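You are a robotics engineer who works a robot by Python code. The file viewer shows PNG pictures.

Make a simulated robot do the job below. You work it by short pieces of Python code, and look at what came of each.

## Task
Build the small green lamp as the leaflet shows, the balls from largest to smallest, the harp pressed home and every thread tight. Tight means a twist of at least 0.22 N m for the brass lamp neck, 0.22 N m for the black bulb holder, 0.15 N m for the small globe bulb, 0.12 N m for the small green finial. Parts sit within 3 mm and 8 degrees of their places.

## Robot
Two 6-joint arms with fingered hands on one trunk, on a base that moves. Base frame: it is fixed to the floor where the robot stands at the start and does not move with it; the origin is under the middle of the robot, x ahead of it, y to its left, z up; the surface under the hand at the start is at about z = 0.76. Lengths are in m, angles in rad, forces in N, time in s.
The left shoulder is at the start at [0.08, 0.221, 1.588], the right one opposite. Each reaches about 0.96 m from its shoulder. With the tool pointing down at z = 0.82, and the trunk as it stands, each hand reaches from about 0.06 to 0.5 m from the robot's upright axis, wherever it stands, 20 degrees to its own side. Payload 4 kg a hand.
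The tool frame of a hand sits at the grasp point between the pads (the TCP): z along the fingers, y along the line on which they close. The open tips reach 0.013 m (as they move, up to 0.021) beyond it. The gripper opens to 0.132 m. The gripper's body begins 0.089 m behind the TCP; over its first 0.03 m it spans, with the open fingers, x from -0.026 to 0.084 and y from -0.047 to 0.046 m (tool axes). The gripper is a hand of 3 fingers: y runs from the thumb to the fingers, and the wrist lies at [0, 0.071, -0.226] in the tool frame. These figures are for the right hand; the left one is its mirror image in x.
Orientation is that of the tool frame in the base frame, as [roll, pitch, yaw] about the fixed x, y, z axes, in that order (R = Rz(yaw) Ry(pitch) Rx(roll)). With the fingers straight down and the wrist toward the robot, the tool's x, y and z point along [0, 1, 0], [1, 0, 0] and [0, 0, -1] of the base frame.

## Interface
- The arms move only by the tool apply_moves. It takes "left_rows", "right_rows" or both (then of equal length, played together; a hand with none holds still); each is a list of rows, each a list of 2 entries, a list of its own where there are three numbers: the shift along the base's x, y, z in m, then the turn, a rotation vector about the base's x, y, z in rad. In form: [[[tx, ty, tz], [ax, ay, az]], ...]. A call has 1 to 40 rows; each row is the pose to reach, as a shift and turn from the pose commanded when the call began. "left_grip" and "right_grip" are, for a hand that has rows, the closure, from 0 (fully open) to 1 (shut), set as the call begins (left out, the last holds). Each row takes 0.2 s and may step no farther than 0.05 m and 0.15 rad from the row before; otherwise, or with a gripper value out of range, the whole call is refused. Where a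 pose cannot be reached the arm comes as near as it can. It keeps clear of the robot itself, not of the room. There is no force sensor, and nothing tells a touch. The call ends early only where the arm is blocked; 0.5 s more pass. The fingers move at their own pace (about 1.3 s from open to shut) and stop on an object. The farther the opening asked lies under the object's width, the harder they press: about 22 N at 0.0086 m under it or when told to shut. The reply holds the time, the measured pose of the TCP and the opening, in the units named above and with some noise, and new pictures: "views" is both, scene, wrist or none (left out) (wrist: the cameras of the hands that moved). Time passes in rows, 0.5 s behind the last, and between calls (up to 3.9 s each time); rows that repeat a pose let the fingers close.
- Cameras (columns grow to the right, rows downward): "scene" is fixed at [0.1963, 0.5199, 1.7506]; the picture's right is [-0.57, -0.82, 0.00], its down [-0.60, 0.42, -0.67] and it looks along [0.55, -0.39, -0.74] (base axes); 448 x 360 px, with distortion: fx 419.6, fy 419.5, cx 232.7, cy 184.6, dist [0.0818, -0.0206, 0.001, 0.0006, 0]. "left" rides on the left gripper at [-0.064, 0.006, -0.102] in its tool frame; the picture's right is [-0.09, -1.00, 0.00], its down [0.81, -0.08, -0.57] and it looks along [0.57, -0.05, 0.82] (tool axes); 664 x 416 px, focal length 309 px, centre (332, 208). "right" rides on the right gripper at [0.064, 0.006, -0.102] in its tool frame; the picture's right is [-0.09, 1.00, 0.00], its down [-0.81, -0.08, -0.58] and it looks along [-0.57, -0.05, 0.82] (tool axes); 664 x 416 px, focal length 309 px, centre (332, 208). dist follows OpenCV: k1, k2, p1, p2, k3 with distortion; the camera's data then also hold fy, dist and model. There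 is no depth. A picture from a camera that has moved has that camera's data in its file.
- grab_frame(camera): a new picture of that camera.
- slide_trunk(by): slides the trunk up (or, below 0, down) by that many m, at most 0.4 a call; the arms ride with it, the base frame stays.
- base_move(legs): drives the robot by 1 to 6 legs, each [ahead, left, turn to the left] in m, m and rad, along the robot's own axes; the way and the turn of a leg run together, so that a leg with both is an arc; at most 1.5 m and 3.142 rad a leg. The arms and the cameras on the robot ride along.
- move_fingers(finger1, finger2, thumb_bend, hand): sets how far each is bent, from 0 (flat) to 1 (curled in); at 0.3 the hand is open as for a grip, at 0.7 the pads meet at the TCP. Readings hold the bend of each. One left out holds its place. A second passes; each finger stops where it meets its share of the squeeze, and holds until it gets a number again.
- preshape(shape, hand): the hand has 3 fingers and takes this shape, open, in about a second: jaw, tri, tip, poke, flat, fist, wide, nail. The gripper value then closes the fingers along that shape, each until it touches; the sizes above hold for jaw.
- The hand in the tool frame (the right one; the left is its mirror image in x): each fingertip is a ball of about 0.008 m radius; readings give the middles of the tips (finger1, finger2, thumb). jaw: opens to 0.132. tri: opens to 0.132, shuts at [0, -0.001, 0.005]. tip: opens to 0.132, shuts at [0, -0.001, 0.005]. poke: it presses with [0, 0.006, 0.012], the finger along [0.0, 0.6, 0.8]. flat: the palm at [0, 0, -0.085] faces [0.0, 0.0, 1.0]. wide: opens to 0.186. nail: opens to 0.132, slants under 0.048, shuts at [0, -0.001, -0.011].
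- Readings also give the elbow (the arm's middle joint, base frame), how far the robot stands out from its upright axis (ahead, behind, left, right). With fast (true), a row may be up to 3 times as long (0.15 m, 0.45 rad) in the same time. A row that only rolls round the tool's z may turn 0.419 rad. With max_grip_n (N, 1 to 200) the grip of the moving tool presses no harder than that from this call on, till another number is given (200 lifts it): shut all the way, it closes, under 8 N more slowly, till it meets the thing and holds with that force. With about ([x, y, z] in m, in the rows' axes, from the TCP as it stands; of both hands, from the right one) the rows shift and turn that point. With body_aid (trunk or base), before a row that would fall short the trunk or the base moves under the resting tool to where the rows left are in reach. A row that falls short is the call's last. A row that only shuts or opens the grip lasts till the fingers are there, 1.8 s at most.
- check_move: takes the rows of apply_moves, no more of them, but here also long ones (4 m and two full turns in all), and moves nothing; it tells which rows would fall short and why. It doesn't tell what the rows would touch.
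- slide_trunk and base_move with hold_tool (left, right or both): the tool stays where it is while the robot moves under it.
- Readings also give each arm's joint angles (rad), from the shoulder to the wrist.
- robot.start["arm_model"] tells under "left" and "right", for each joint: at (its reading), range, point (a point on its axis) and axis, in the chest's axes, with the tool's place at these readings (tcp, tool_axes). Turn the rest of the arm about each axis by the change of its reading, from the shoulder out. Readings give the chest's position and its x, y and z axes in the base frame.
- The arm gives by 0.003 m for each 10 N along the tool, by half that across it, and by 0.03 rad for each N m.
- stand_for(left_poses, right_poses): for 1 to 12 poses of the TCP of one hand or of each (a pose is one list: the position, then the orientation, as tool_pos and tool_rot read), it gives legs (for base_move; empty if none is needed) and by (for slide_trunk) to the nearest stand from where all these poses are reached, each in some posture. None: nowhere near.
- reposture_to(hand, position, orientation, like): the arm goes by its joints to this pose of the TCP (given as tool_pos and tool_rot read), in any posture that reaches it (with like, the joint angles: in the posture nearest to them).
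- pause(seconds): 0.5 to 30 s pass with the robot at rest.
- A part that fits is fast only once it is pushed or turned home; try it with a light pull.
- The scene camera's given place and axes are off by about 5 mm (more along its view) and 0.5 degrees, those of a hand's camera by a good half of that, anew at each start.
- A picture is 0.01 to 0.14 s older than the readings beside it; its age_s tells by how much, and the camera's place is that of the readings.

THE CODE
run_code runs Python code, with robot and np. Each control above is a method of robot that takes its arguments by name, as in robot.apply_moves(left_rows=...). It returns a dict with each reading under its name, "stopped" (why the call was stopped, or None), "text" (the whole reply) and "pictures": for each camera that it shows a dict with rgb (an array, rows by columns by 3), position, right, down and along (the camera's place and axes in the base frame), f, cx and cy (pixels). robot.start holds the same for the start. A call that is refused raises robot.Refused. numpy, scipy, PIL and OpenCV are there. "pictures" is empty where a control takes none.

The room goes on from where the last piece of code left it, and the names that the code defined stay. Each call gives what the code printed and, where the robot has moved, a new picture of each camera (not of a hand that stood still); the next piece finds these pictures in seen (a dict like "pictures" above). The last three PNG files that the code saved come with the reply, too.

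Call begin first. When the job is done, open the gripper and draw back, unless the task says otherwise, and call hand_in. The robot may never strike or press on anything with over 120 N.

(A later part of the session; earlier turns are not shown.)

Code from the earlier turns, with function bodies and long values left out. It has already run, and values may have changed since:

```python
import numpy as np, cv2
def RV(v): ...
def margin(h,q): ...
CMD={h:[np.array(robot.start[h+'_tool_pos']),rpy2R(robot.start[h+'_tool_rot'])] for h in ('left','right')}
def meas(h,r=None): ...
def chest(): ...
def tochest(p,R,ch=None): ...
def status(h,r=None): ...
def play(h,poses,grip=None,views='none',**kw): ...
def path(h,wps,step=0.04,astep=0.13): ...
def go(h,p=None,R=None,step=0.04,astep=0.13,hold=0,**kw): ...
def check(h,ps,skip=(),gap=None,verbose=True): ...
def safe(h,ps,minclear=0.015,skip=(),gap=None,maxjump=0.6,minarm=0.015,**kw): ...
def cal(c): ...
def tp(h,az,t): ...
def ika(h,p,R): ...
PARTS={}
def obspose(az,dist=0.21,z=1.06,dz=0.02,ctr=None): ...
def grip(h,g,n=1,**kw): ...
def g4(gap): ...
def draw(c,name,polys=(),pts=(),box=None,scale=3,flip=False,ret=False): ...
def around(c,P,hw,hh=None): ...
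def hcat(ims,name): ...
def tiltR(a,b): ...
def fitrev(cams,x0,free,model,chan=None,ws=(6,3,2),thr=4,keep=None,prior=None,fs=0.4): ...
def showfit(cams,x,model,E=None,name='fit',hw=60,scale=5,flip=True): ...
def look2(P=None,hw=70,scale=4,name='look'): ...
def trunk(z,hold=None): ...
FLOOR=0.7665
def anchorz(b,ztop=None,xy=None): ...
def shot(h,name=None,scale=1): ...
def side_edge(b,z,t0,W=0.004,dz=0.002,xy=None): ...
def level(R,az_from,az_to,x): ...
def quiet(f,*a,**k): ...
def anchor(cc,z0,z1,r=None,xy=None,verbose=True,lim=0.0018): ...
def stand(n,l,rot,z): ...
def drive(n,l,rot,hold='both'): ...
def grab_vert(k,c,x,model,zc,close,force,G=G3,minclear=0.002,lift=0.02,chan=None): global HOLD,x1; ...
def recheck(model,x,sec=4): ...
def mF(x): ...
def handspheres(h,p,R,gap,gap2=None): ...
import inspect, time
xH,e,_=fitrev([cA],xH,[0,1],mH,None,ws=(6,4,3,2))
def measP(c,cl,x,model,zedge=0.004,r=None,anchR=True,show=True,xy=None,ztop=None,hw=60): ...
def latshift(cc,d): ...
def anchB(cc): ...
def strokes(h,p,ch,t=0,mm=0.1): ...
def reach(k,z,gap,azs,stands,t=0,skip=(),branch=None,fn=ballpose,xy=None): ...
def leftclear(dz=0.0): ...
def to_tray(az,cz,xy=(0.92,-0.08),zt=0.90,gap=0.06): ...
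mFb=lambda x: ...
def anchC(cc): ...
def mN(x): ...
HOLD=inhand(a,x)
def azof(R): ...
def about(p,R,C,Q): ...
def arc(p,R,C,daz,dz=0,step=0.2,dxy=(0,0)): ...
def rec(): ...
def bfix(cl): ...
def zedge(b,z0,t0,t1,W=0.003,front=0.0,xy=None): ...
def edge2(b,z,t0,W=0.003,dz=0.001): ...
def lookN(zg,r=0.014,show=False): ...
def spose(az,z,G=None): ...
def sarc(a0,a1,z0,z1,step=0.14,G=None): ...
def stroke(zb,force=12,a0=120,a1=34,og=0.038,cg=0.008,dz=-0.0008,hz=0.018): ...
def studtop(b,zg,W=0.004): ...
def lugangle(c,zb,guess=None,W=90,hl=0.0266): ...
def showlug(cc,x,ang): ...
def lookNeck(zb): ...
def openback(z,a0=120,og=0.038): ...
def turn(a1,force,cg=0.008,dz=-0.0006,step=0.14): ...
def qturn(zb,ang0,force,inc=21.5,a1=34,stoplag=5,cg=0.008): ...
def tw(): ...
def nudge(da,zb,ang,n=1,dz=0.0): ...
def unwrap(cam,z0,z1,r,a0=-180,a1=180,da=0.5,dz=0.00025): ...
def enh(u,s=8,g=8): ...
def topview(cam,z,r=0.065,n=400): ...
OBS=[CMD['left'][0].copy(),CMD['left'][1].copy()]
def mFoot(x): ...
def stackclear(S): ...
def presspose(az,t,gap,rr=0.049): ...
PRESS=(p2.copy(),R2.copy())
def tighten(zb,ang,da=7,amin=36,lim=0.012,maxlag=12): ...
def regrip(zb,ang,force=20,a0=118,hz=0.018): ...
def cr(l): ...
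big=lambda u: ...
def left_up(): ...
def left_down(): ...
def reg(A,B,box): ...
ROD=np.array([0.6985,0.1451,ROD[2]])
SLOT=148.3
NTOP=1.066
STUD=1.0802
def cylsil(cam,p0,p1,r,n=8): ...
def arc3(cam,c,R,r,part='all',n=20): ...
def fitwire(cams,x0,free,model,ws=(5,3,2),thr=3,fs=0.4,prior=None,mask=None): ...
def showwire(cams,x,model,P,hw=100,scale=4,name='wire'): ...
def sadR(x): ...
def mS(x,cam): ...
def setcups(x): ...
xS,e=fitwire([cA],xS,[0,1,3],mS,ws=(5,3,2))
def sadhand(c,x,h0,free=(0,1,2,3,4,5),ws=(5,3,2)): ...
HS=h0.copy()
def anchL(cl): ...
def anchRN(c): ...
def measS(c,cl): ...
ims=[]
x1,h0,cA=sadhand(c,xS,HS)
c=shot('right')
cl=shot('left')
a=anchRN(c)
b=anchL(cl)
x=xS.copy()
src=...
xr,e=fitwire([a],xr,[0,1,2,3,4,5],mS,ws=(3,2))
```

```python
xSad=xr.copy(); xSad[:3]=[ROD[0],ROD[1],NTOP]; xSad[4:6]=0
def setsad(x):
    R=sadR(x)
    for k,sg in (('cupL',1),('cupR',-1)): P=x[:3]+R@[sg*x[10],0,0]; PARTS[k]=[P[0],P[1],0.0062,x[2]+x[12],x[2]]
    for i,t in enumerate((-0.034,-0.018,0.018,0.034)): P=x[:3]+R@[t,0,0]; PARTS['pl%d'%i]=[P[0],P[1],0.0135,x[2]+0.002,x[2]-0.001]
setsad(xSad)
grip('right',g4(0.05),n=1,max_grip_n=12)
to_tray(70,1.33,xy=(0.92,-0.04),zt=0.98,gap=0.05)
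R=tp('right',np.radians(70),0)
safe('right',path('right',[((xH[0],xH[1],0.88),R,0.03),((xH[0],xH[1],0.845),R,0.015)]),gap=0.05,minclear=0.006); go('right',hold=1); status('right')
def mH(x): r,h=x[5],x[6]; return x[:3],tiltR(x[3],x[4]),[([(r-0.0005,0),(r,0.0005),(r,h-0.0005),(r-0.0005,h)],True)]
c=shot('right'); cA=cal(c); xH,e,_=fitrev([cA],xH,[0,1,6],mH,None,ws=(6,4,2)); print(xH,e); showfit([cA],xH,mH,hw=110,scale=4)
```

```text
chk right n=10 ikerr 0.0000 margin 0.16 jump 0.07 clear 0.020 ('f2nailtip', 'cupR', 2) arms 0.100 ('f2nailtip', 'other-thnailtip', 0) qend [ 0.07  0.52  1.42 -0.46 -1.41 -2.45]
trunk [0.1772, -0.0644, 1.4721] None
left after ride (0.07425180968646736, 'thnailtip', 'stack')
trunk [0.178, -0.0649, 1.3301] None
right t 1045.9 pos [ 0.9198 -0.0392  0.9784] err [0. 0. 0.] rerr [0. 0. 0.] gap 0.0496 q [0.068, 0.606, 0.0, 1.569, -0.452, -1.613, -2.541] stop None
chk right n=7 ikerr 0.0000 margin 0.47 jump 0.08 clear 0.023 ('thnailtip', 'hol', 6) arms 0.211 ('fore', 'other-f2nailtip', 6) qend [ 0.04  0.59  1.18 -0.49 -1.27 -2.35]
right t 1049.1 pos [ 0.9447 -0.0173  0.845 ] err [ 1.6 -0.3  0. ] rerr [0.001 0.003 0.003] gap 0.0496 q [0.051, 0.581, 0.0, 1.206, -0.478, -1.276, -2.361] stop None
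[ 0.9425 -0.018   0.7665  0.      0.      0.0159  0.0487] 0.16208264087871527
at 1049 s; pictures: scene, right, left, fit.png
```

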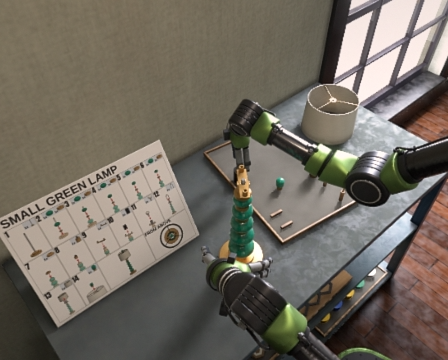

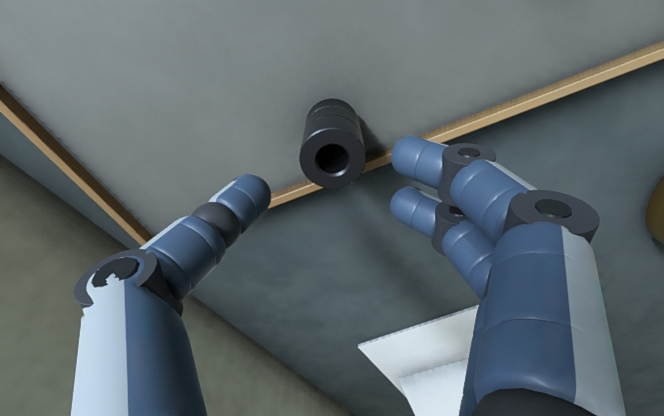

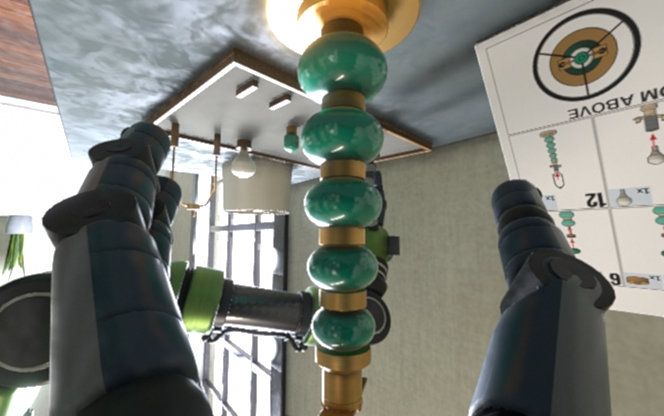

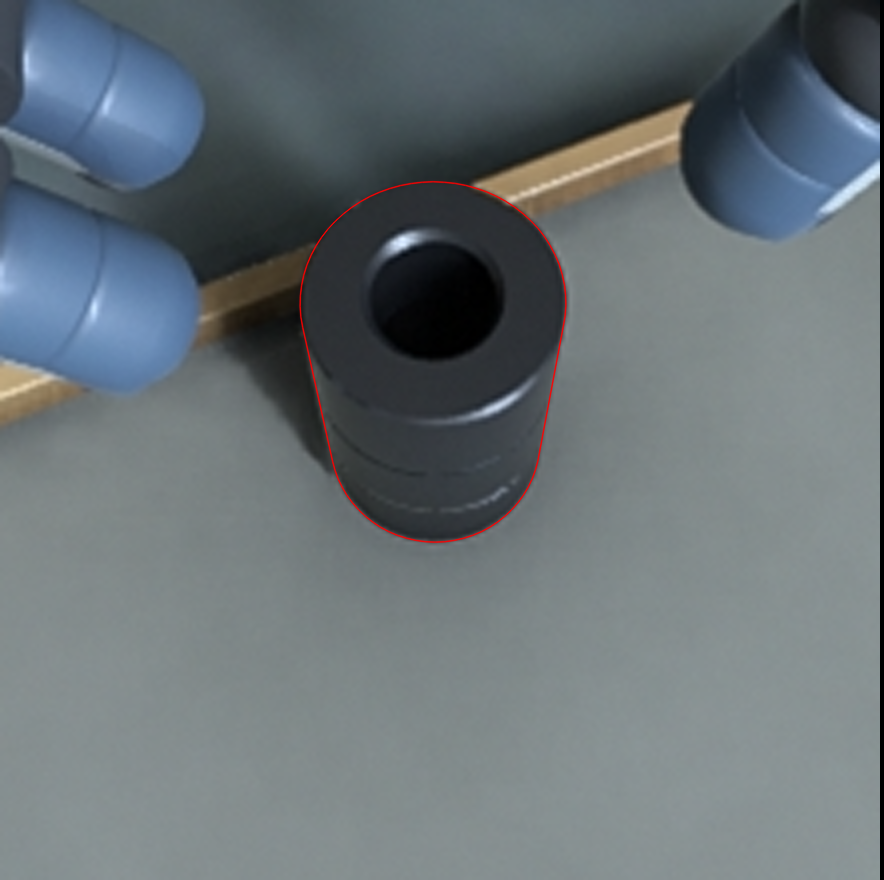

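```python
xH[6]=0.0483; PARTS['hol'][:2]=xH[:2]
grab_vert('hol',c,xH,mH,FLOOR+0.035,0.012,12,G=np.array([0.0003,0.0012,0.005]),minclear=0.002,lift=0.010)
x1=recheck(mH,x1,4)
```

```text
chk right n=4 ikerr 0.0000 margin 0.66 jump 0.04 clear 0.018 ('f2nailtip', 'rim0', 3) arms 0.207 ('fore', 'other-f2nailtip', 3) qend [ 0.05  0.58  1.11 -0.5  -1.19 -2.31]
corr [ 0.3269 -0.1374  0.8702] 0.17501923199981917
chk right n=3 ikerr 0.0000 margin 0.70 jump 0.03 clear 0.011 ('f2nailtip', 'rim0', 2) arms 0.207 ('fore', 'other-f2nailtip', 2) qend [ 0.05  0.58  1.08 -0.51 -1.17 -2.29]
right t 1051.4 pos [ 0.9441 -0.0177  0.8071] err [1.2 0.2 0.7] rerr [0.001 0.003 0.005] gap 0.0496 q [0.051, 0.572, 0.0, 1.107, -0.497, -1.18, -2.309] stop None
before closing [0.0006 0.0013 0.0396]
[[0.0119, 0.0205, 0.0053], [-0.0119, 0.0206, 0.0049], [-0.0002, -0.0196, 0.0023]] 0.0277
right t 1053.7 pos [ 0.9436 -0.0185  0.8162] err [ 0.7 -0.6 -0.2] rerr [0.001 0.003 0.003] gap 0.0276 q [0.051, 0.572, 0.0, 1.136, -0.49, -1.204, -2.323] stop None
[ 0.9421 -0.018   0.7772 -0.0034 -0.0313] 0.10485955212271847 hold [0.0004 0.0012 0.0391]
after pause: shift mm [ 0.3073  0.1419 -0.0665] tilt [-0.0082 -0.0171] 0.028
at 1058 s; pictures: scene, right, fit.png
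```

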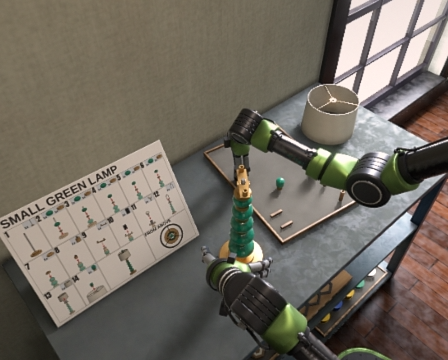

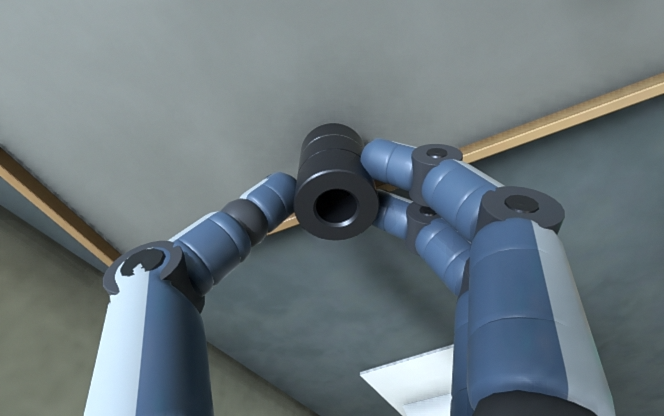

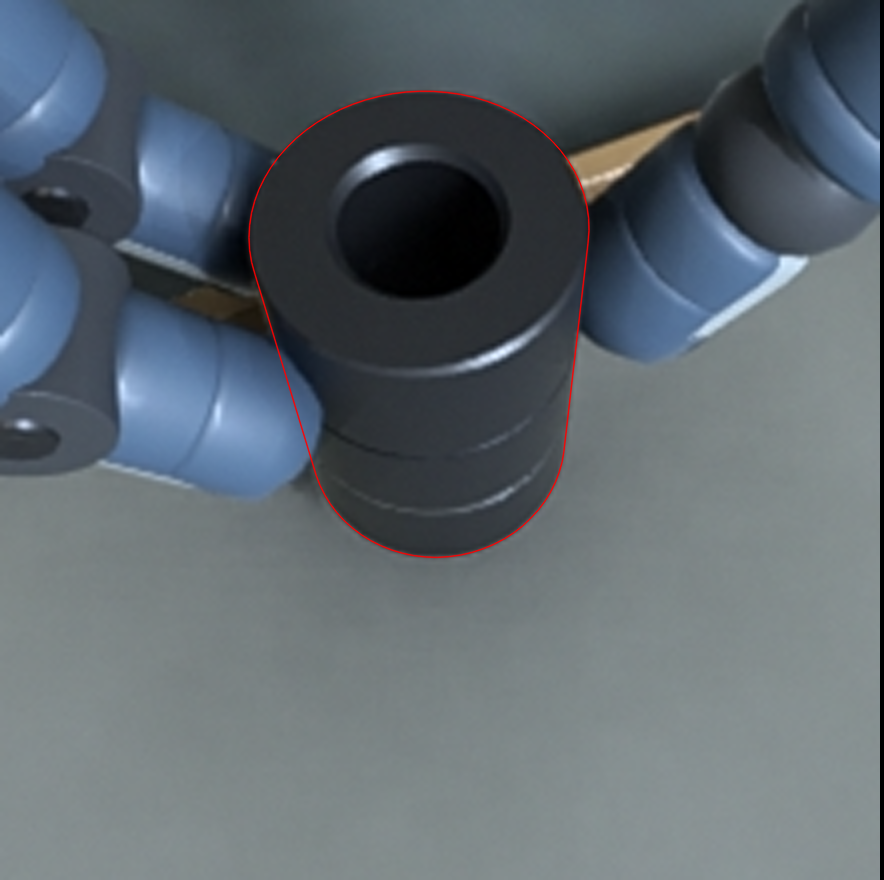

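```python
p0=CMD['right'][0]
safe('right',path('right',[((p0[0],p0[1],0.87),None,0.012),((0.84,-0.03,0.93),None,0.03)]),gap=0.03,minclear=0.005)
trunk(chest()[0][2]+1.075-meas('left')[0][2]); status('left')
for st in [(0.15,-0.09,0.0),(0.12,-0.09,0.0),(0.09,-0.09,0.0),(0.12,-0.13,0.0)]:
    ch=stand(*st,1.585); sh=ch[0]+ch[1]@[0.075,-0.222,0]
    print(st,'d %.3f'%np.hypot(*(ROD[:2]-sh[:2])),[[s[:3] for s in strokes('right',np.array([ROD[0],ROD[1],z]),ch) if 'q7-' in s[3] and 'q6-' in s[3]] for z in (1.11,1.135,1.17,1.25)],
      'left obs',[round(margin('left',q),2) for q in ika('left',*tochest(OBS[0]+[0,0,0.04],OBS[1],ch)) if q[4]<0],'press',[round(margin('left',q),2) for q in ika('left',*tochest(*PRESS,ch)) if q[4]<0])
```

```text
chk right n=9 ikerr 0.0000 margin 0.37 jump 0.15 clear 0.032 ('f2nailtip', 'rim0', 0) arms 0.208 ('fore', 'other-f2nailtip', 8) qend [-0.02  0.39  1.77 -0.5  -1.63 -2.48]
trunk [0.177, -0.0645, 1.4715] None
left t 1062.2 pos [0.6185 0.2169 1.0741] err [0. 0. 0.] rerr [0. 0. 0.] gap 0.1311 q [-0.066, -0.106, 0.0, 2.149, 0.405, -1.009, -2.525] stop None
(0.15, -0.09, 0.0) d 0.609 [[(90, 30, 120)], [(80, 40, 120)], [(70, 50, 120)], [(50, 60, 110)]] left obs [np.float64(0.17)] press [np.float64(0.73)]
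(0.12, -0.09, 0.0) d 0.633 [[(110, 10, 120)], [(90, 30, 120)], [(70, 40, 110)], [(60, 50, 110)]] left obs [np.float64(0.22)] press [np.float64(0.57)]
(0.09, -0.09, 0.0) d 0.658 [[(90, 30, 120)], [(80, 30, 110)], [(90, 20, 110)], [(60, 50, 110)]] left obs [np.float64(0.26)] press []
(0.12, -0.13, 0.0) d 0.657 [[(80, 40, 120)], [(90, 30, 120)], [(100, 20, 120)], [(70, 50, 120)]] left obs [np.float64(0.1)] press [np.float64(0.56)]
at 1062 s; pictures: scene, right, left
```

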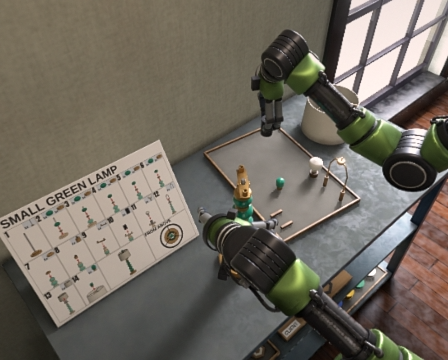

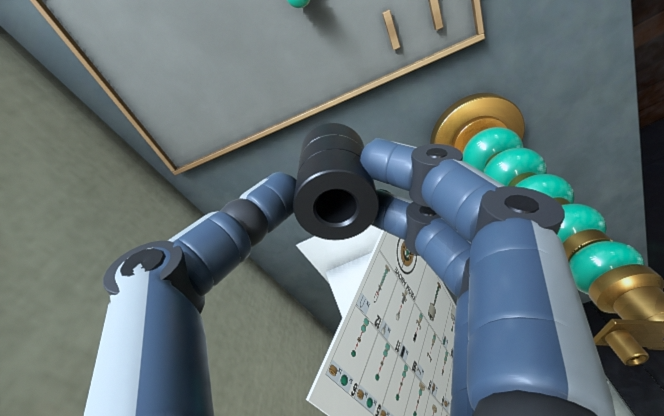

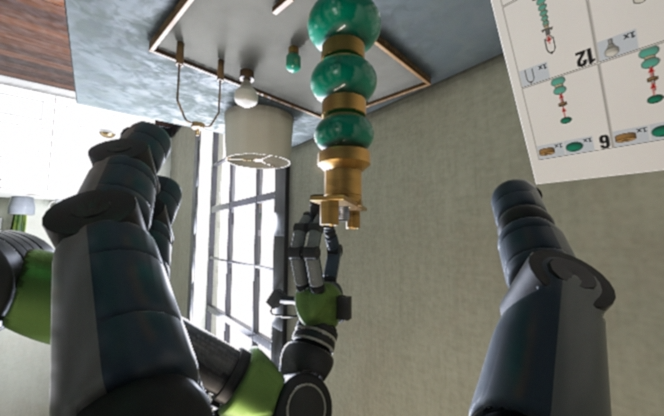

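```python
drive(0.12,-0.10,0.0); trunk(1.53,hold='both'); trunk(1.585); status('right'); status('left')
for az in (-70,-65,-60,-55,-45,-10,0,10):
    p,R=obspose(az,0.20,1.085); print(az,np.round(p,3),[(np.round(q,1),round(margin('left',q),2)) for q in ika('left',*tochest(p,R)) if q[4]<0])
```

```text
base [0.1315, -0.0801, 0.139] target [ 0.1319 -0.0837] 0.129 None [0.771, 0.29, 0.384, 0.312]
trunk [0.1358, -0.0773, 1.5278] None
trunk [0.136, -0.0783, 1.586] None
right t 1068.7 pos [ 0.8395 -0.0252  1.1267] err [0. 0. 0.] rerr [0. 0. 0.] gap 0.028 q [-0.354, 0.658, 0.0, 1.145, -0.513, -1.33, -2.304] stop None
left t 1068.7 pos [0.6191 0.2209 1.1305] err [0. 0. 0.] rerr [0. 0. 0.] gap 0.1311 q [0.367, -0.213, 0.0, 2.073, 0.565, -0.894, -2.733] stop None
-70 [0.671 0.222 1.087] []
-65 [0.665 0.219 1.087] []
-60 [0.658 0.216 1.087] []
-55 [0.652 0.212 1.087] [(array([ 0.3, -0.1,  1.8,  0.8, -0.9, -3. ]), np.float64(0.01))]
-45 [0.642 0.203 1.087] [(array([ 0.3, -0.2,  1.9,  0.5, -0.7, -2.7]), np.float64(0.27))]
-10 [0.619 0.16  1.087] [(array([-0.3, -0.3,  2. , -0.8, -0.9, -1.2]), np.float64(0.52))]
0 [0.618 0.146 1.087] [(array([-0.4, -0.3,  2. , -1. , -1.2, -0.9]), np.float64(0.56))]
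10 [0.619 0.132 1.087] [(array([-0.5, -0.2,  1.9, -1.1, -1.5, -0.8]), np.float64(0.53))]
at 1069 s; pictures: scene, right, left
```

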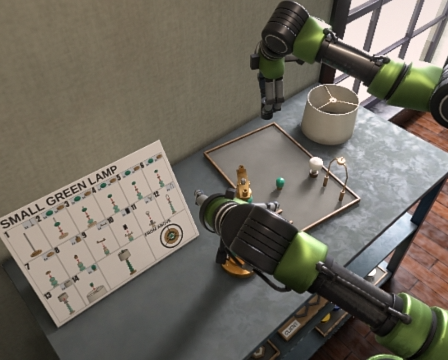

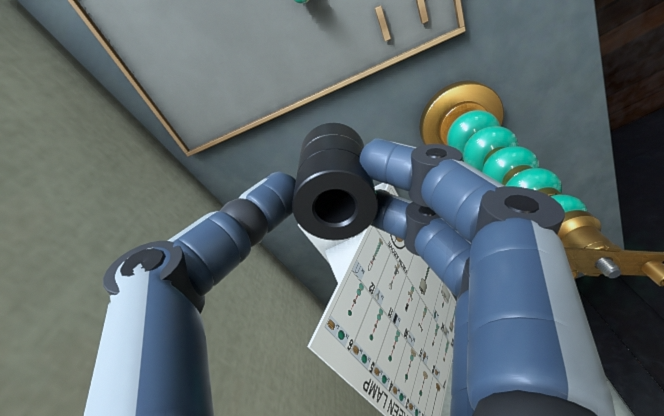

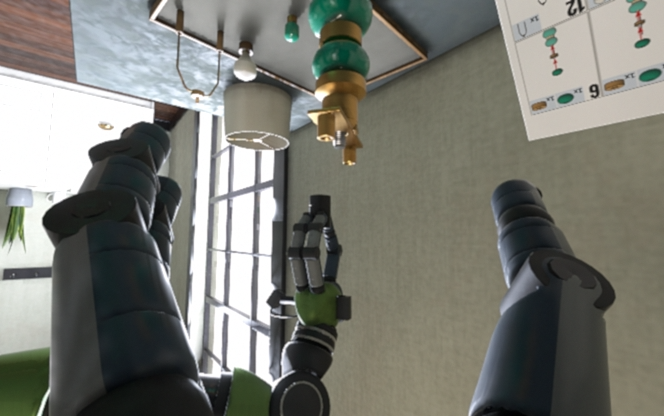

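```python
OBS=list(obspose(0,0.225,1.085))
safe('left',path('left',[(*obspose(-25,0.23,1.10),0.03),(OBS[0],OBS[1],0.03)]),minclear=0.01); go('left',hold=1); status('left')
Rr=level(CMD['right'][1],np.radians(70),np.radians(90),x1)
pr=np.array([ROD[0],ROD[1],STUD+0.014])-Rr@HOLD[0]
safe('right',path('right',[((0.78,0.04,pr[2]+0.012),Rr,0.03),(pr+[0,0,0.010],Rr,0.025),(pr,Rr,0.01)]),gap=0.03,minclear=0.008); go('right',hold=1); status('right')
c,cl=look2(np.array([ROD[0],ROD[1],1.095]),hw=75,scale=5)
```

```text
chk left n=7 ikerr 0.0000 margin 0.43 jump 0.38 clear 0.070 ('thnailtip', 'pl3', 6) arms 0.130 ('fore', 'other-upper', 6) qend [-0.45 -0.36  2.06 -1.02 -1.23 -0.89]
left t 1071.2 pos [0.592  0.1455 1.0898] err [-0.9 -0.3  1.4] rerr [-0.001  0.001  0.001] gap 0.1311 q [-0.463, -0.37, 0.0, 2.073, -1.025, -1.244, -0.885] stop None
chk right n=11 ikerr 0.0000 margin 0.44 jump 0.07 clear 0.034 ('thnailtip', 'cupR', 10) arms 0.029 ('fore', 'other-fore', 10) qend [-0.7   0.61  1.24 -0.49 -1.38 -2.34]
right t 1075.3 pos [0.7007 0.1436 1.134 ] err [ 0.1 -1.9  0.7] rerr [0.004 0.001 0.001] gap 0.028 q [-0.693, 0.597, 0.0, 1.276, -0.485, -1.395, -2.344] stop None
at 1075 s; pictures: scene, right, left, look.png
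```

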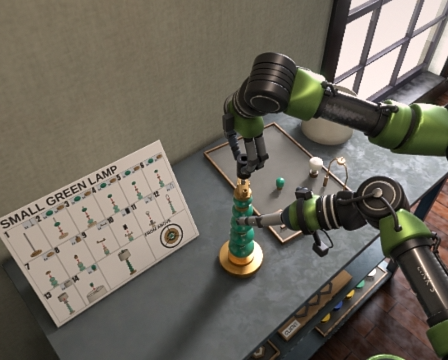

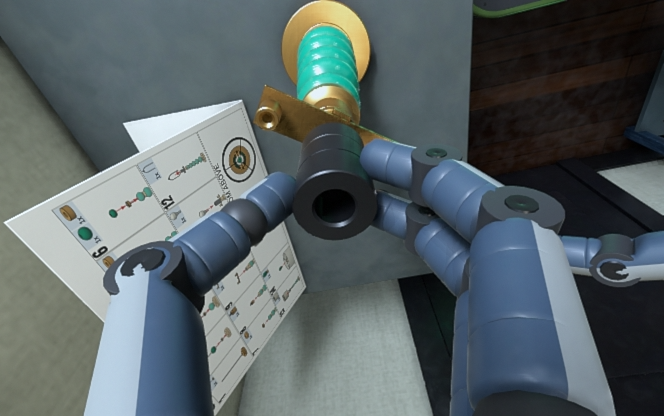

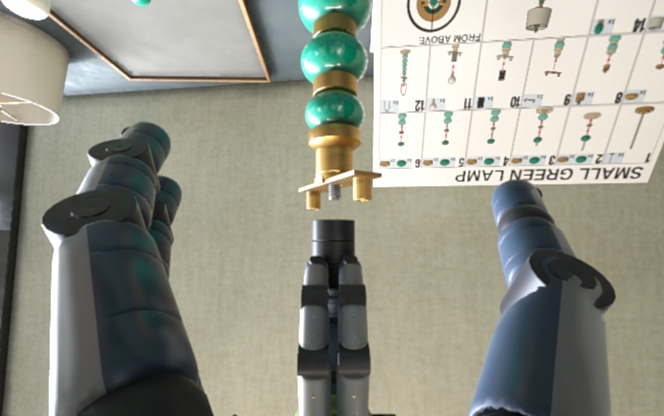

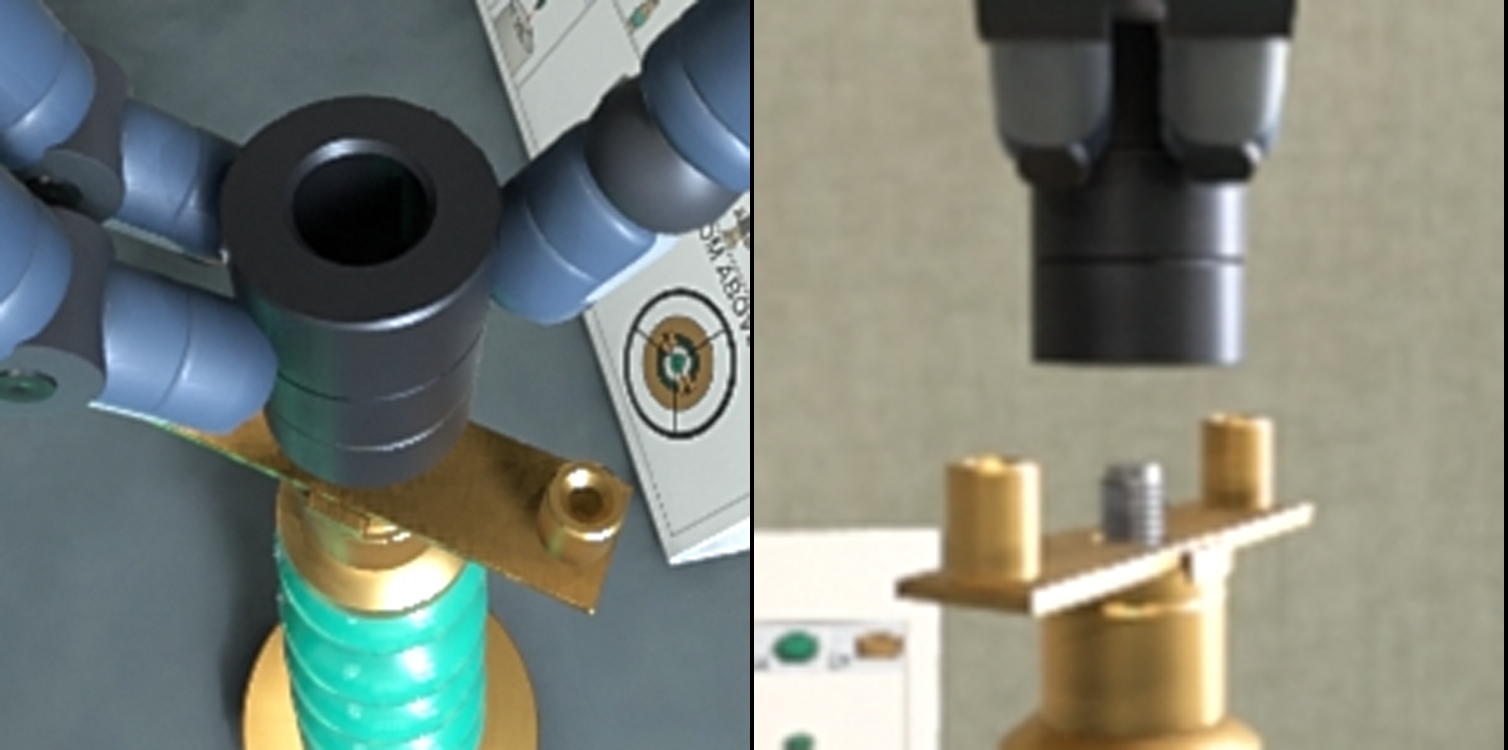

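```python
def anchL(cl,z=True):
    b=anchor(cal(cl),1.046,1.056,r=0.014,lim=0.003,verbose=False); b=anchor(b,1.072,1.077,r=0.0048,verbose=True); return anchorz(b,STUD) if z else b
def anchRN(c): return anchor(anchor(cal(c),1.034,1.038,r=0.0202,lim=0.003,verbose=False),1.046,1.052,r=0.014)
def measH(c,cl,b=None,show=True):
    a=anchRN(c); b=anchL(cl) if b is None else b; p_,R_=a['tool']; x=xH.copy(); x[:3]=p_+R_@HOLD[0]; x[3:5]=0
    xr,e,_=fitrev([a],x,[0,1,2,3,4],mH,None,ws=(4,3,2)); print('  right only',np.round((xr[:3]-[ROD[0],ROD[1],STUD])*1000,1),np.round(xr[3:5],3))
    zb_=zedge(b,xr[2],-0.012,0.012,W=0.003,front=0.016); E=[[side_edge(b,zb_+dz,t,W=0.004,dz=0.002) for t in (-0.016,0.016)] for dz in (0.004,0.020)]; print('  left',np.round(np.array(E)*1000,1),'z',(zb_-STUD)*1000)
    w=ROD[:2]-b['position'][:2]; w/=np.linalg.norm(w); s=np.array([w[1],-w[0],0]); u=xr[:3]-a['position']; u[2]=0; u/=np.linalg.norm(u)
    lat=E[0][0]+0.016; k=(lat-(xr[:3]-[ROD[0],ROD[1],0])@s)/(u@s); xr[:3]+=u*k; xr[2]=zb_
    off=xr[:3]-[ROD[0],ROD[1],STUD]; print('  offset',np.round(off*1000,1))
    if show: showfit([a,b],xr,mH,hw=75,scale=5)
    return xr,off,b
xf,off,B0=measH(c,cl)
```

```text
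anchor right shift 0.60 width 29.00
  anchor left shift -0.50 width 9.20
  anchor z 0.20
  right only [-1.6 -2.  14.7] [-0.001  0.014]
  left [[-14.9  13.3]
 [-14.8  13.1]] z 15.565062110559635
  offset [-1.5 -1.1 15.6]
at 1075 s; pictures: fit.png
```

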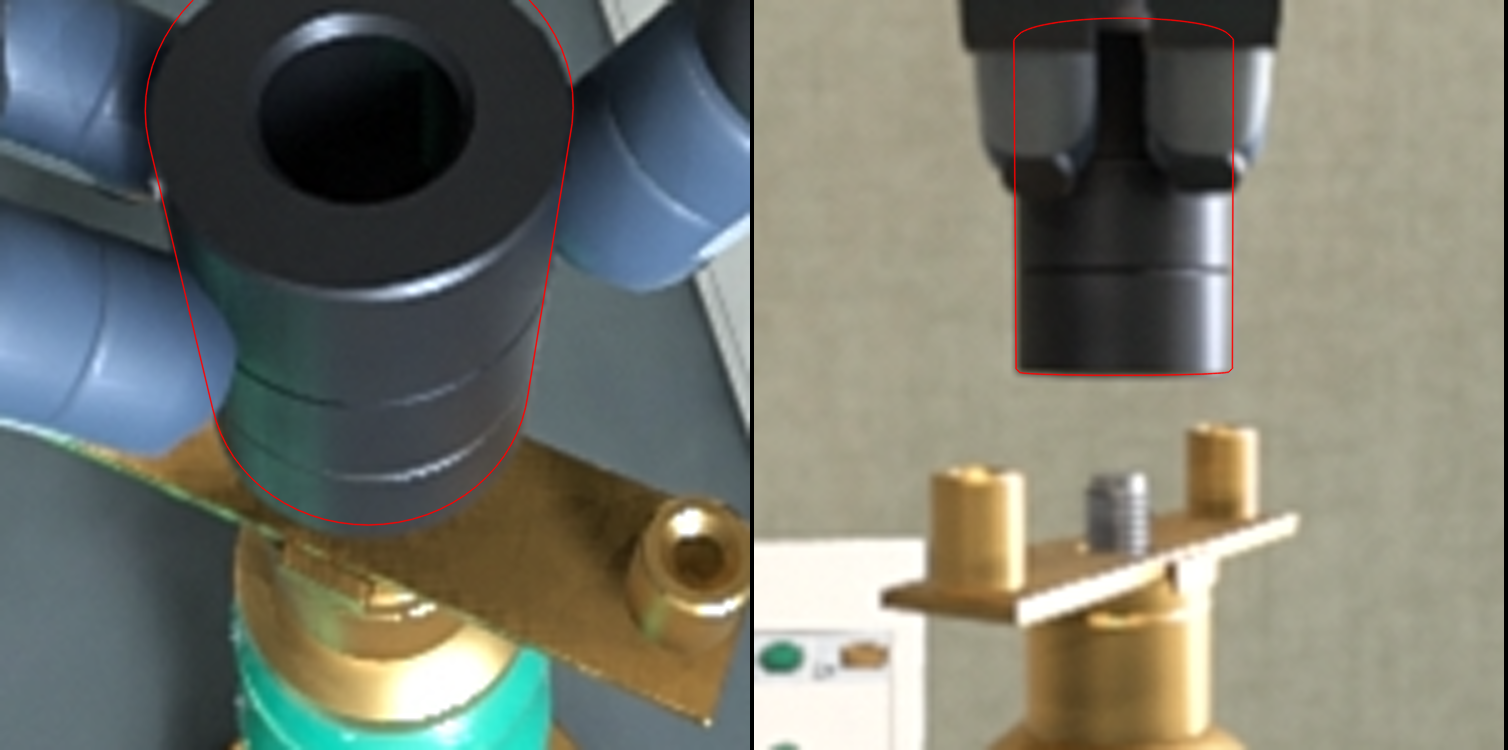

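```python
p,R=CMD['right']; p,R=about(p,R,p+R@HOLD[0],RV([0,-0.010,0]))
go('right',p+[-off[0],-off[1],0.0025-off[2]],R,step=0.004,hold=1); status('right')
c=shot('right'); cl=shot('left'); xf,off,_=measH(c,cl,bfix(cl))
```

```text
right t 1076.6 pos [0.7014 0.1465 1.1211] err [-0.4 -0.1  0.9] rerr [0.003 0.001 0.002] gap 0.028 q [-0.696, 0.59, 0.0, 1.246, -0.497, -1.36, -2.323] stop None
  anchor right shift 0.65 width 27.30
  right only [0.4 0.2 1.7] [-0.005  0.002]
  left [[-16.2  15.2]
 [-16.3  15. ]] z 2.5659480162567583
  offset [0.4 0.2 2.6]
at 1077 s; pictures: scene, right, fit.png
```

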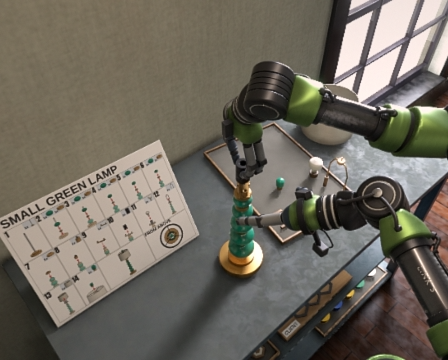

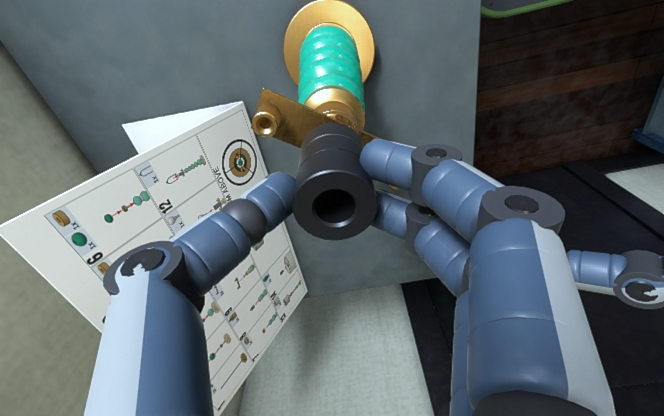

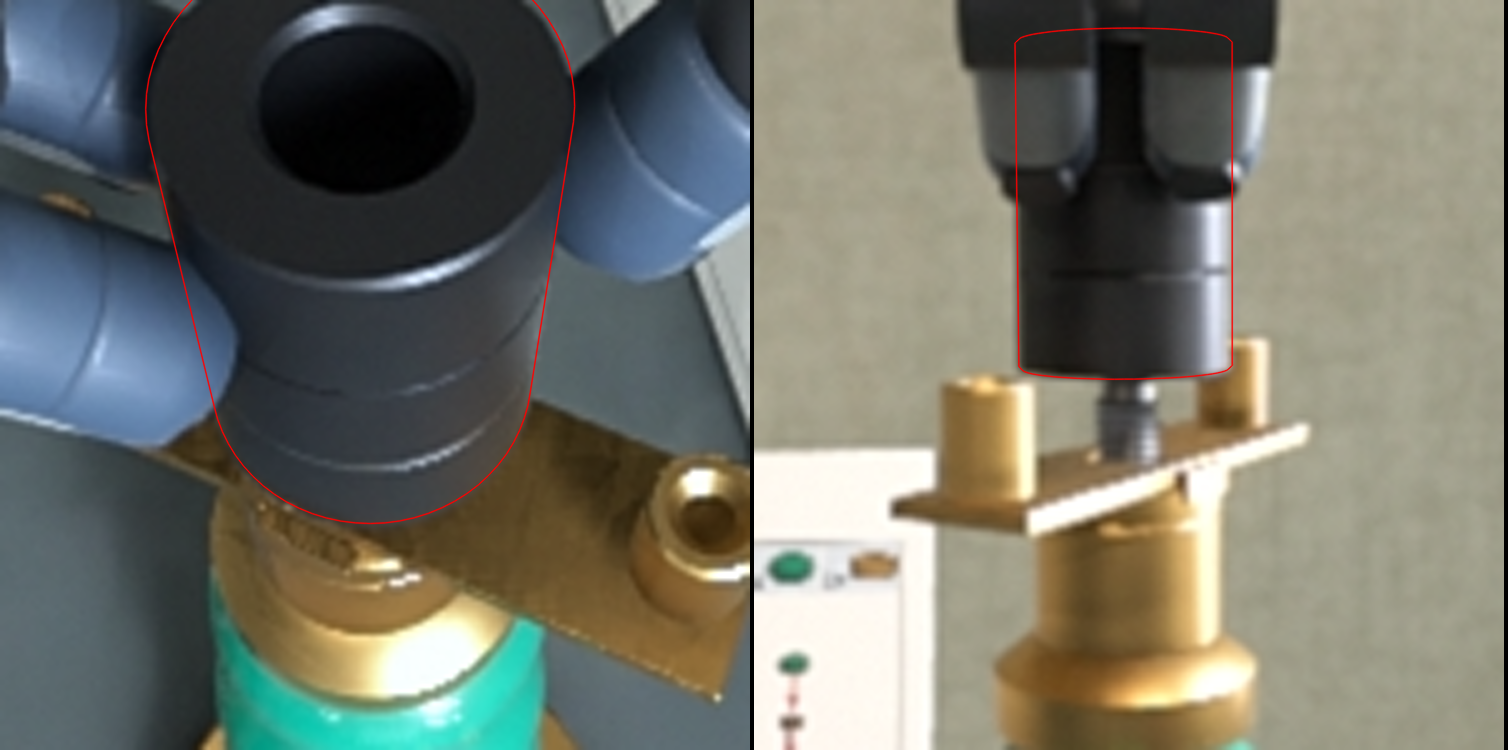

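```python
def lookH(zg):
    cl=shot('left'); b=bfix(cl); z=zedge(b,zg,-0.007,0.007,W=0.002,front=0.016)
    e=[round(float(side_edge(b,z+0.018,t,W=0.003,dz=0.002))*1000,1) for t in (-0.016,0.016)]; nk=round(float(side_edge(b,1.05,-0.014,W=0.003))*1000,1)
    pm,Rm=meas('right'); print('az %.0f zb %.2f'%(azof(CMD['right'][1]),(z-STUD)*1000),'edges',e,'neck',nk,'lag',np.round((pm-CMD['right'][0])*1000,1),'rerr',np.round(tw(),4)); return z,b
zb=xf[2]; go('right',CMD['right'][0]+[-0.0003,-0.0002,0],hold=0)
for i in range(10):
    z0=zb; go('right',CMD['right'][0]+[0,0,-0.0015],step=0.002,hold=1); zb,b=lookH(zb-0.001)
    if z0-zb<0.0005: break
c,cl=look2(np.array([ROD[0],ROD[1],1.085]),hw=70,scale=5)
```

```text
az 90 zb 1.97 edges [-15.7, 14.6] neck -13.5 lag [-0.2 -0.3  2. ] rerr [0.0031 0.0011 0.0019]
az 90 zb 0.77 edges [-16.0, 14.5] neck -13.5 lag [ 0.8 -1.5  0.5] rerr [0.0031 0.0011 0.0019]
az 90 zb -0.83 edges [-15.8, 14.5] neck -13.6 lag [ 1.3 -1.   2.1] rerr [0.0031 0.0011 0.0019]
az 90 zb -3.33 edges [-15.6, 14.9] neck -13.5 lag [ 0.1 -1.5  0.3] rerr [0.0031 0.0011 0.0019]
az 90 zb -4.93 edges [-15.9, 14.7] neck -13.8 lag [-0.8 -1.4 -0.7] rerr [0.0031 0.0011 0.0019]
az 90 zb -4.83 edges [-16.0, 14.6] neck -13.9 lag [-0.8 -1.3  0.7] rerr [0.0031 0.0011 0.0019]
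at 1080 s; pictures: scene, right, look.png
```

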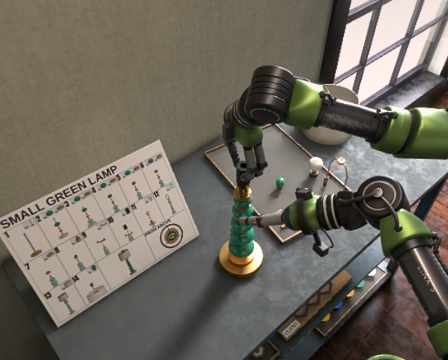

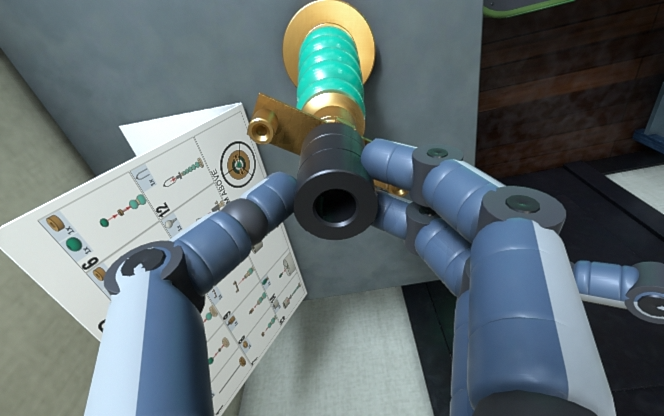

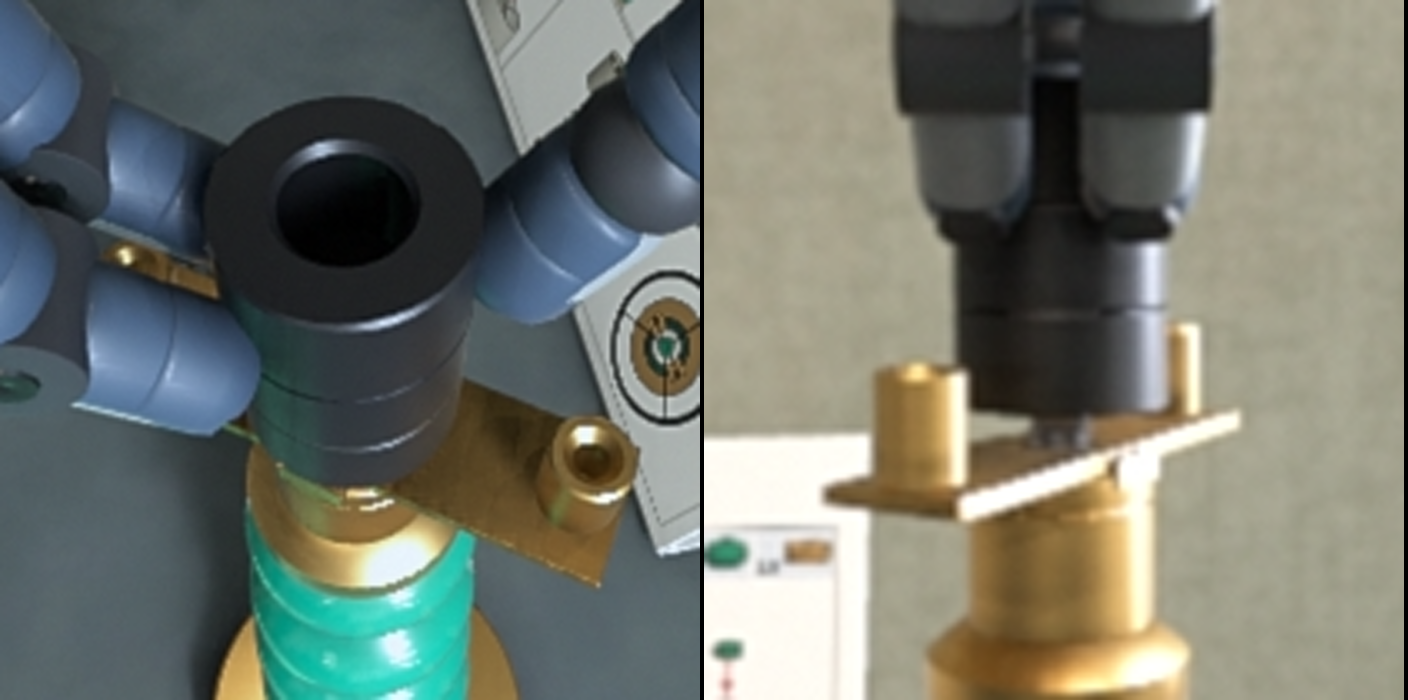

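```python
for i in range(3):
    z0=zb; go('right',CMD['right'][0]+[0,0,-0.0013],step=0.002,hold=1); zb,b=lookH(zb-0.0005)
    if z0-zb<0.0004 and meas('right')[0][2]-CMD['right'][0][2]>0.0018: break
p,R=CMD['right']; C=p+R@HOLD[0]; print((C-[ROD[0],ROD[1],STUD])*1000)
for i in range(2):
    p,R=CMD['right']; safe('right',arc(p,R,C,-30,step=0.12),gap=0.03,minclear=0.001,skip=('rod',)); zb,b=lookH(zb)
c,cl=look2(np.array([ROD[0],ROD[1],1.085]),hw=70,scale=5)
```

```text
az 90 zb -4.93 edges [-16.0, 14.6] neck -13.9 lag [-0.8 -1.3  1.8] rerr [ 0.0031 -0.0039  0.0019]
az 90 zb -5.03 edges [-16.1, 14.6] neck -13.9 lag [-0.9 -1.3  4.6] rerr [ 0.0031 -0.0039  0.0019]
[  1.2409   0.9193 -10.6651]
chk right n=5 ikerr 0.0000 margin 0.45 jump 0.12 clear 0.009 ('thnailtip', 'cupR', 3) arms 0.021 ('fore', 'other-fore', 2) qend [-0.72  0.71  0.99 -0.67 -1.56 -1.8 ]
az 60 zb -5.03 edges [-16.1, 14.7] neck -13.9 lag [-0.2 -1.3  4.7] rerr [ 0.0055 -0.0007  0.0025]
chk right n=5 ikerr 0.0000 margin 0.23 jump 0.11 clear 0.009 ('thnailtip', 'cupR', 0) arms 0.027 ('fore', 'other-fore', 0) qend [-0.72  0.86  0.71 -0.66 -1.78 -1.32]
az 30 zb -5.23 edges [-16.1, 14.5] neck -13.9 lag [-1.1 -0.3  4.3] rerr [ 0.0015 -0.0004  0.0041]
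at 1084 s; pictures: scene, right, look.png
```

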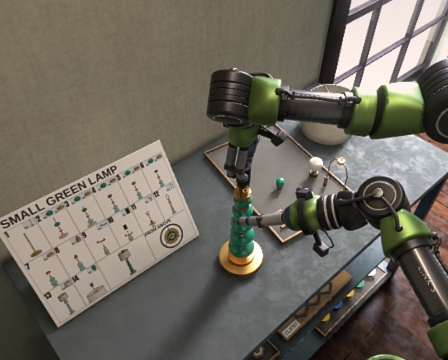

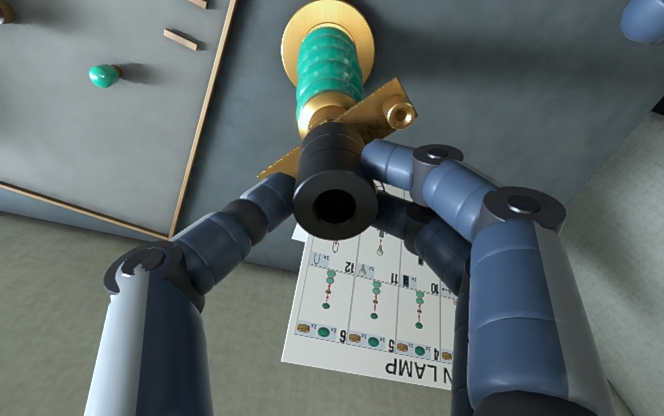

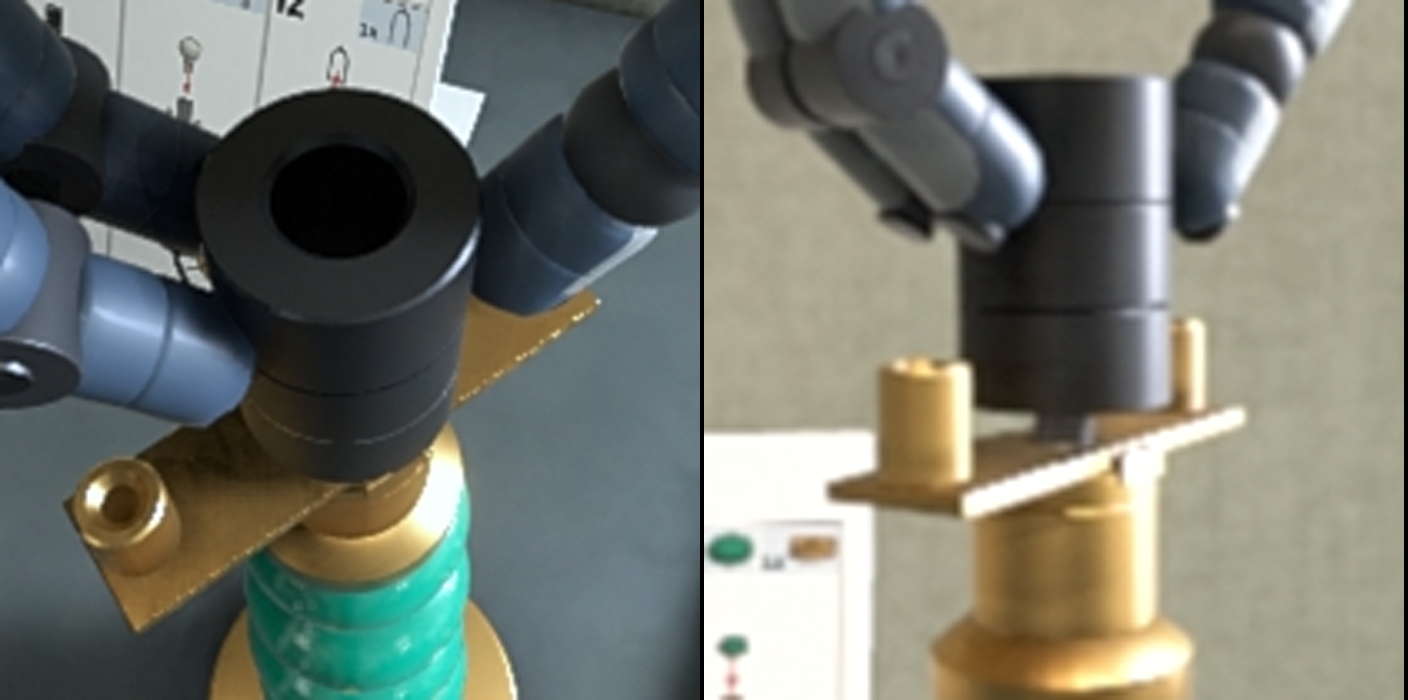

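```python
go('right',CMD['right'][0]+[0,0,0.003],step=0.002)
AXC=ROD[:2]+[0.0008,0.0008]; GS=np.array([0.0004,0.0012,0]); HZ=[]
def openback(z,a0=120,og=0.038,skip=('rod','cap','holder')):
    grip('right',g4(og),n=1)
    quiet(safe,'right',sarc(azof(CMD['right'][1]),a0,CMD['right'][0][2],z,step=0.145),gap=og,minclear=0.001,skip=skip)
def rundown(n,zb,look,hz,og,cg,force=8,a0=118,a1=24,stopz=None,dz=-0.0006):
    for i in range(n):
        openback(zb+hz,a0,og); z0=zb; zb,b=look(zb-(0.0003 if i else 0)); HZ.append(zb)
        if stopz is not None and zb<stopz: break
        if i>1 and HZ[-3]-zb<0.0003: print('stalled'); break
        grip('right',g4(cg),n=1,max_grip_n=force); z=CMD['right'][0][2]
        r=play('right',sarc(a0,a1,z,z+dz,step=0.14)); print('      end twist %.4f'%tw()[2],r['stopped'] or '')
    return zb
print(check('right',sarc(30,118,zb+0.04,zb+0.04)+sarc(118,24,zb+0.04,zb+0.04),skip=('rod',),gap=0.043))
zb=rundown(5,zb,lookH,0.040,0.043,0.012)
```

```text
chk right n=23 ikerr 0.0000 margin 0.17 jump 0.16 clear 0.015 ('thnailtip', 'cupR', 19) arms 0.021 ('fore', 'other-fore', 16) qend [-0.72  0.9   0.66 -0.65 -1.84 -1.22]
(np.float64(9.820405877620202e-06), np.float64(0.17180424536665395), np.float64(0.1579527673560306), 0.014935987478889804, np.float64(0.020686721186185003))
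az 118 zb -4.93 edges [-15.8, 14.7] neck -13.7 lag [-0.5  0.1  1.6] rerr [-0.0034 -0.      0.0041]
      end twist 0.0017 
az 118 zb -5.13 edges [-15.8, 14.6] neck -13.7 lag [-0.3 -1.1  0.8] rerr [-0.005  -0.0033  0.0031]
      end twist 0.0047 
az 118 zb -5.73 edges [-15.8, 14.6] neck -13.7 lag [-0.2 -1.6  0.3] rerr [-0.002  -0.0004  0.0031]
      end twist 0.0047 
az 118 zb -5.73 edges [-15.8, 14.6] neck -13.8 lag [ 1.1 -0.8  1. ] rerr [-0.0024 -0.0019  0.0021]
      end twist 0.0047 
az 118 zb -6.53 edges [-15.8, 14.6] neck -13.7 lag [ 0.3 -0.4  1.1] rerr [-0.0029 -0.0009  0.0001]
      end twist 0.0017
at 1127 s; pictures: scene, right
```

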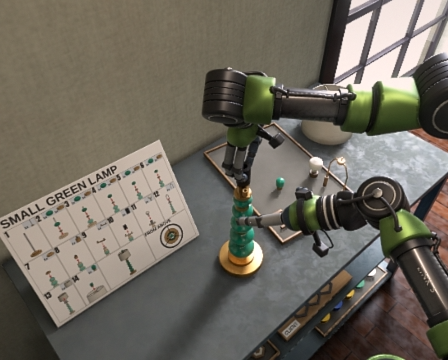

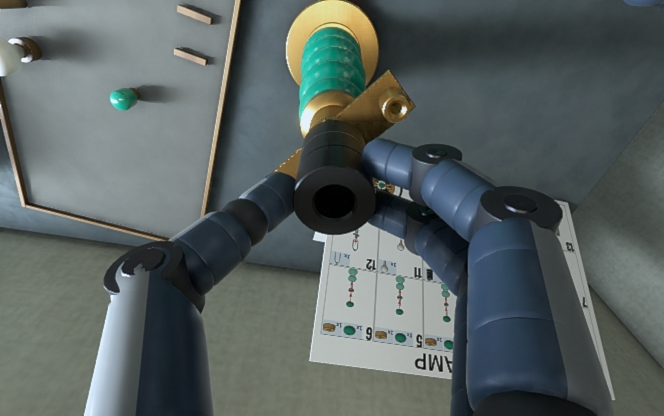

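```python
def rundown(n,zb,look,hz,og,cg,force=8,a0=118,a1=24,stopz=None,dz=-0.0006):
    for i in range(n):
        openback(zb+hz,a0,og); z0=zb; zb,b=look(zb-0.0004); HZ.append(zb)
        if stopz is not None and zb<stopz: break
        if len(HZ)>3 and HZ[-4]-zb<0.0004: print('stalled'); break
        grip('right',g4(cg),n=1,max_grip_n=force); z=CMD['right'][0][2]
        r=play('right',sarc(a0,a1,z,z+dz,step=0.14)); print('      end twist %.4f'%tw()[2],r['stopped'] or '')
        if tw()[2]>0.009: print('twist'); break
    return zb
zb=rundown(13,zb,lookH,0.040,0.043,0.012,stopz=STUD-0.0108)
c,cl=look2(np.array([ROD[0],ROD[1],1.08]),hw=60,scale=6)
```

```text
az 118 zb -6.93 edges [-15.8, 14.6] neck -13.8 lag [ 0.8 -0.6  0.8] rerr [-0.0029 -0.0009  0.0031]
      end twist 0.0027 
az 118 zb -7.33 edges [-15.8, 14.6] neck -13.7 lag [ 1.  -0.8  1. ] rerr [-0.0052 -0.0009  0.0021]
      end twist -0.0003 
az 118 zb -9.23 edges [-15.7, 14.6] neck -13.7 lag [ 1.1 -0.7  1.5] rerr [0.0034 0.     0.0011]
      end twist 0.0047 
az 118 zb -10.13 edges [-15.7, 14.5] neck -13.8 lag [ 0.5 -0.3  0.7] rerr [-0.0032 -0.0046  0.0041]
      end twist 0.0057 
az 118 zb -9.73 edges [-15.8, 14.5] neck -13.8 lag [ 0.2 -1.   1.3] rerr [ 0.0026 -0.0049  0.0041]
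      end twist 0.0047 
az 118 zb -9.63 edges [-15.8, 14.5] neck -13.8 lag [ 0.  -1.3  1.5] rerr [ 0.0017 -0.0032  0.0011]
      end twist -0.0003 
az 118 zb -9.63 edges [-15.8, 14.5] neck -13.8 lag [ 0.6 -1.7  1.2] rerr [ 0.003  -0.0036  0.0031]
stalled
at 1182 s; pictures: scene, right, look.png
```

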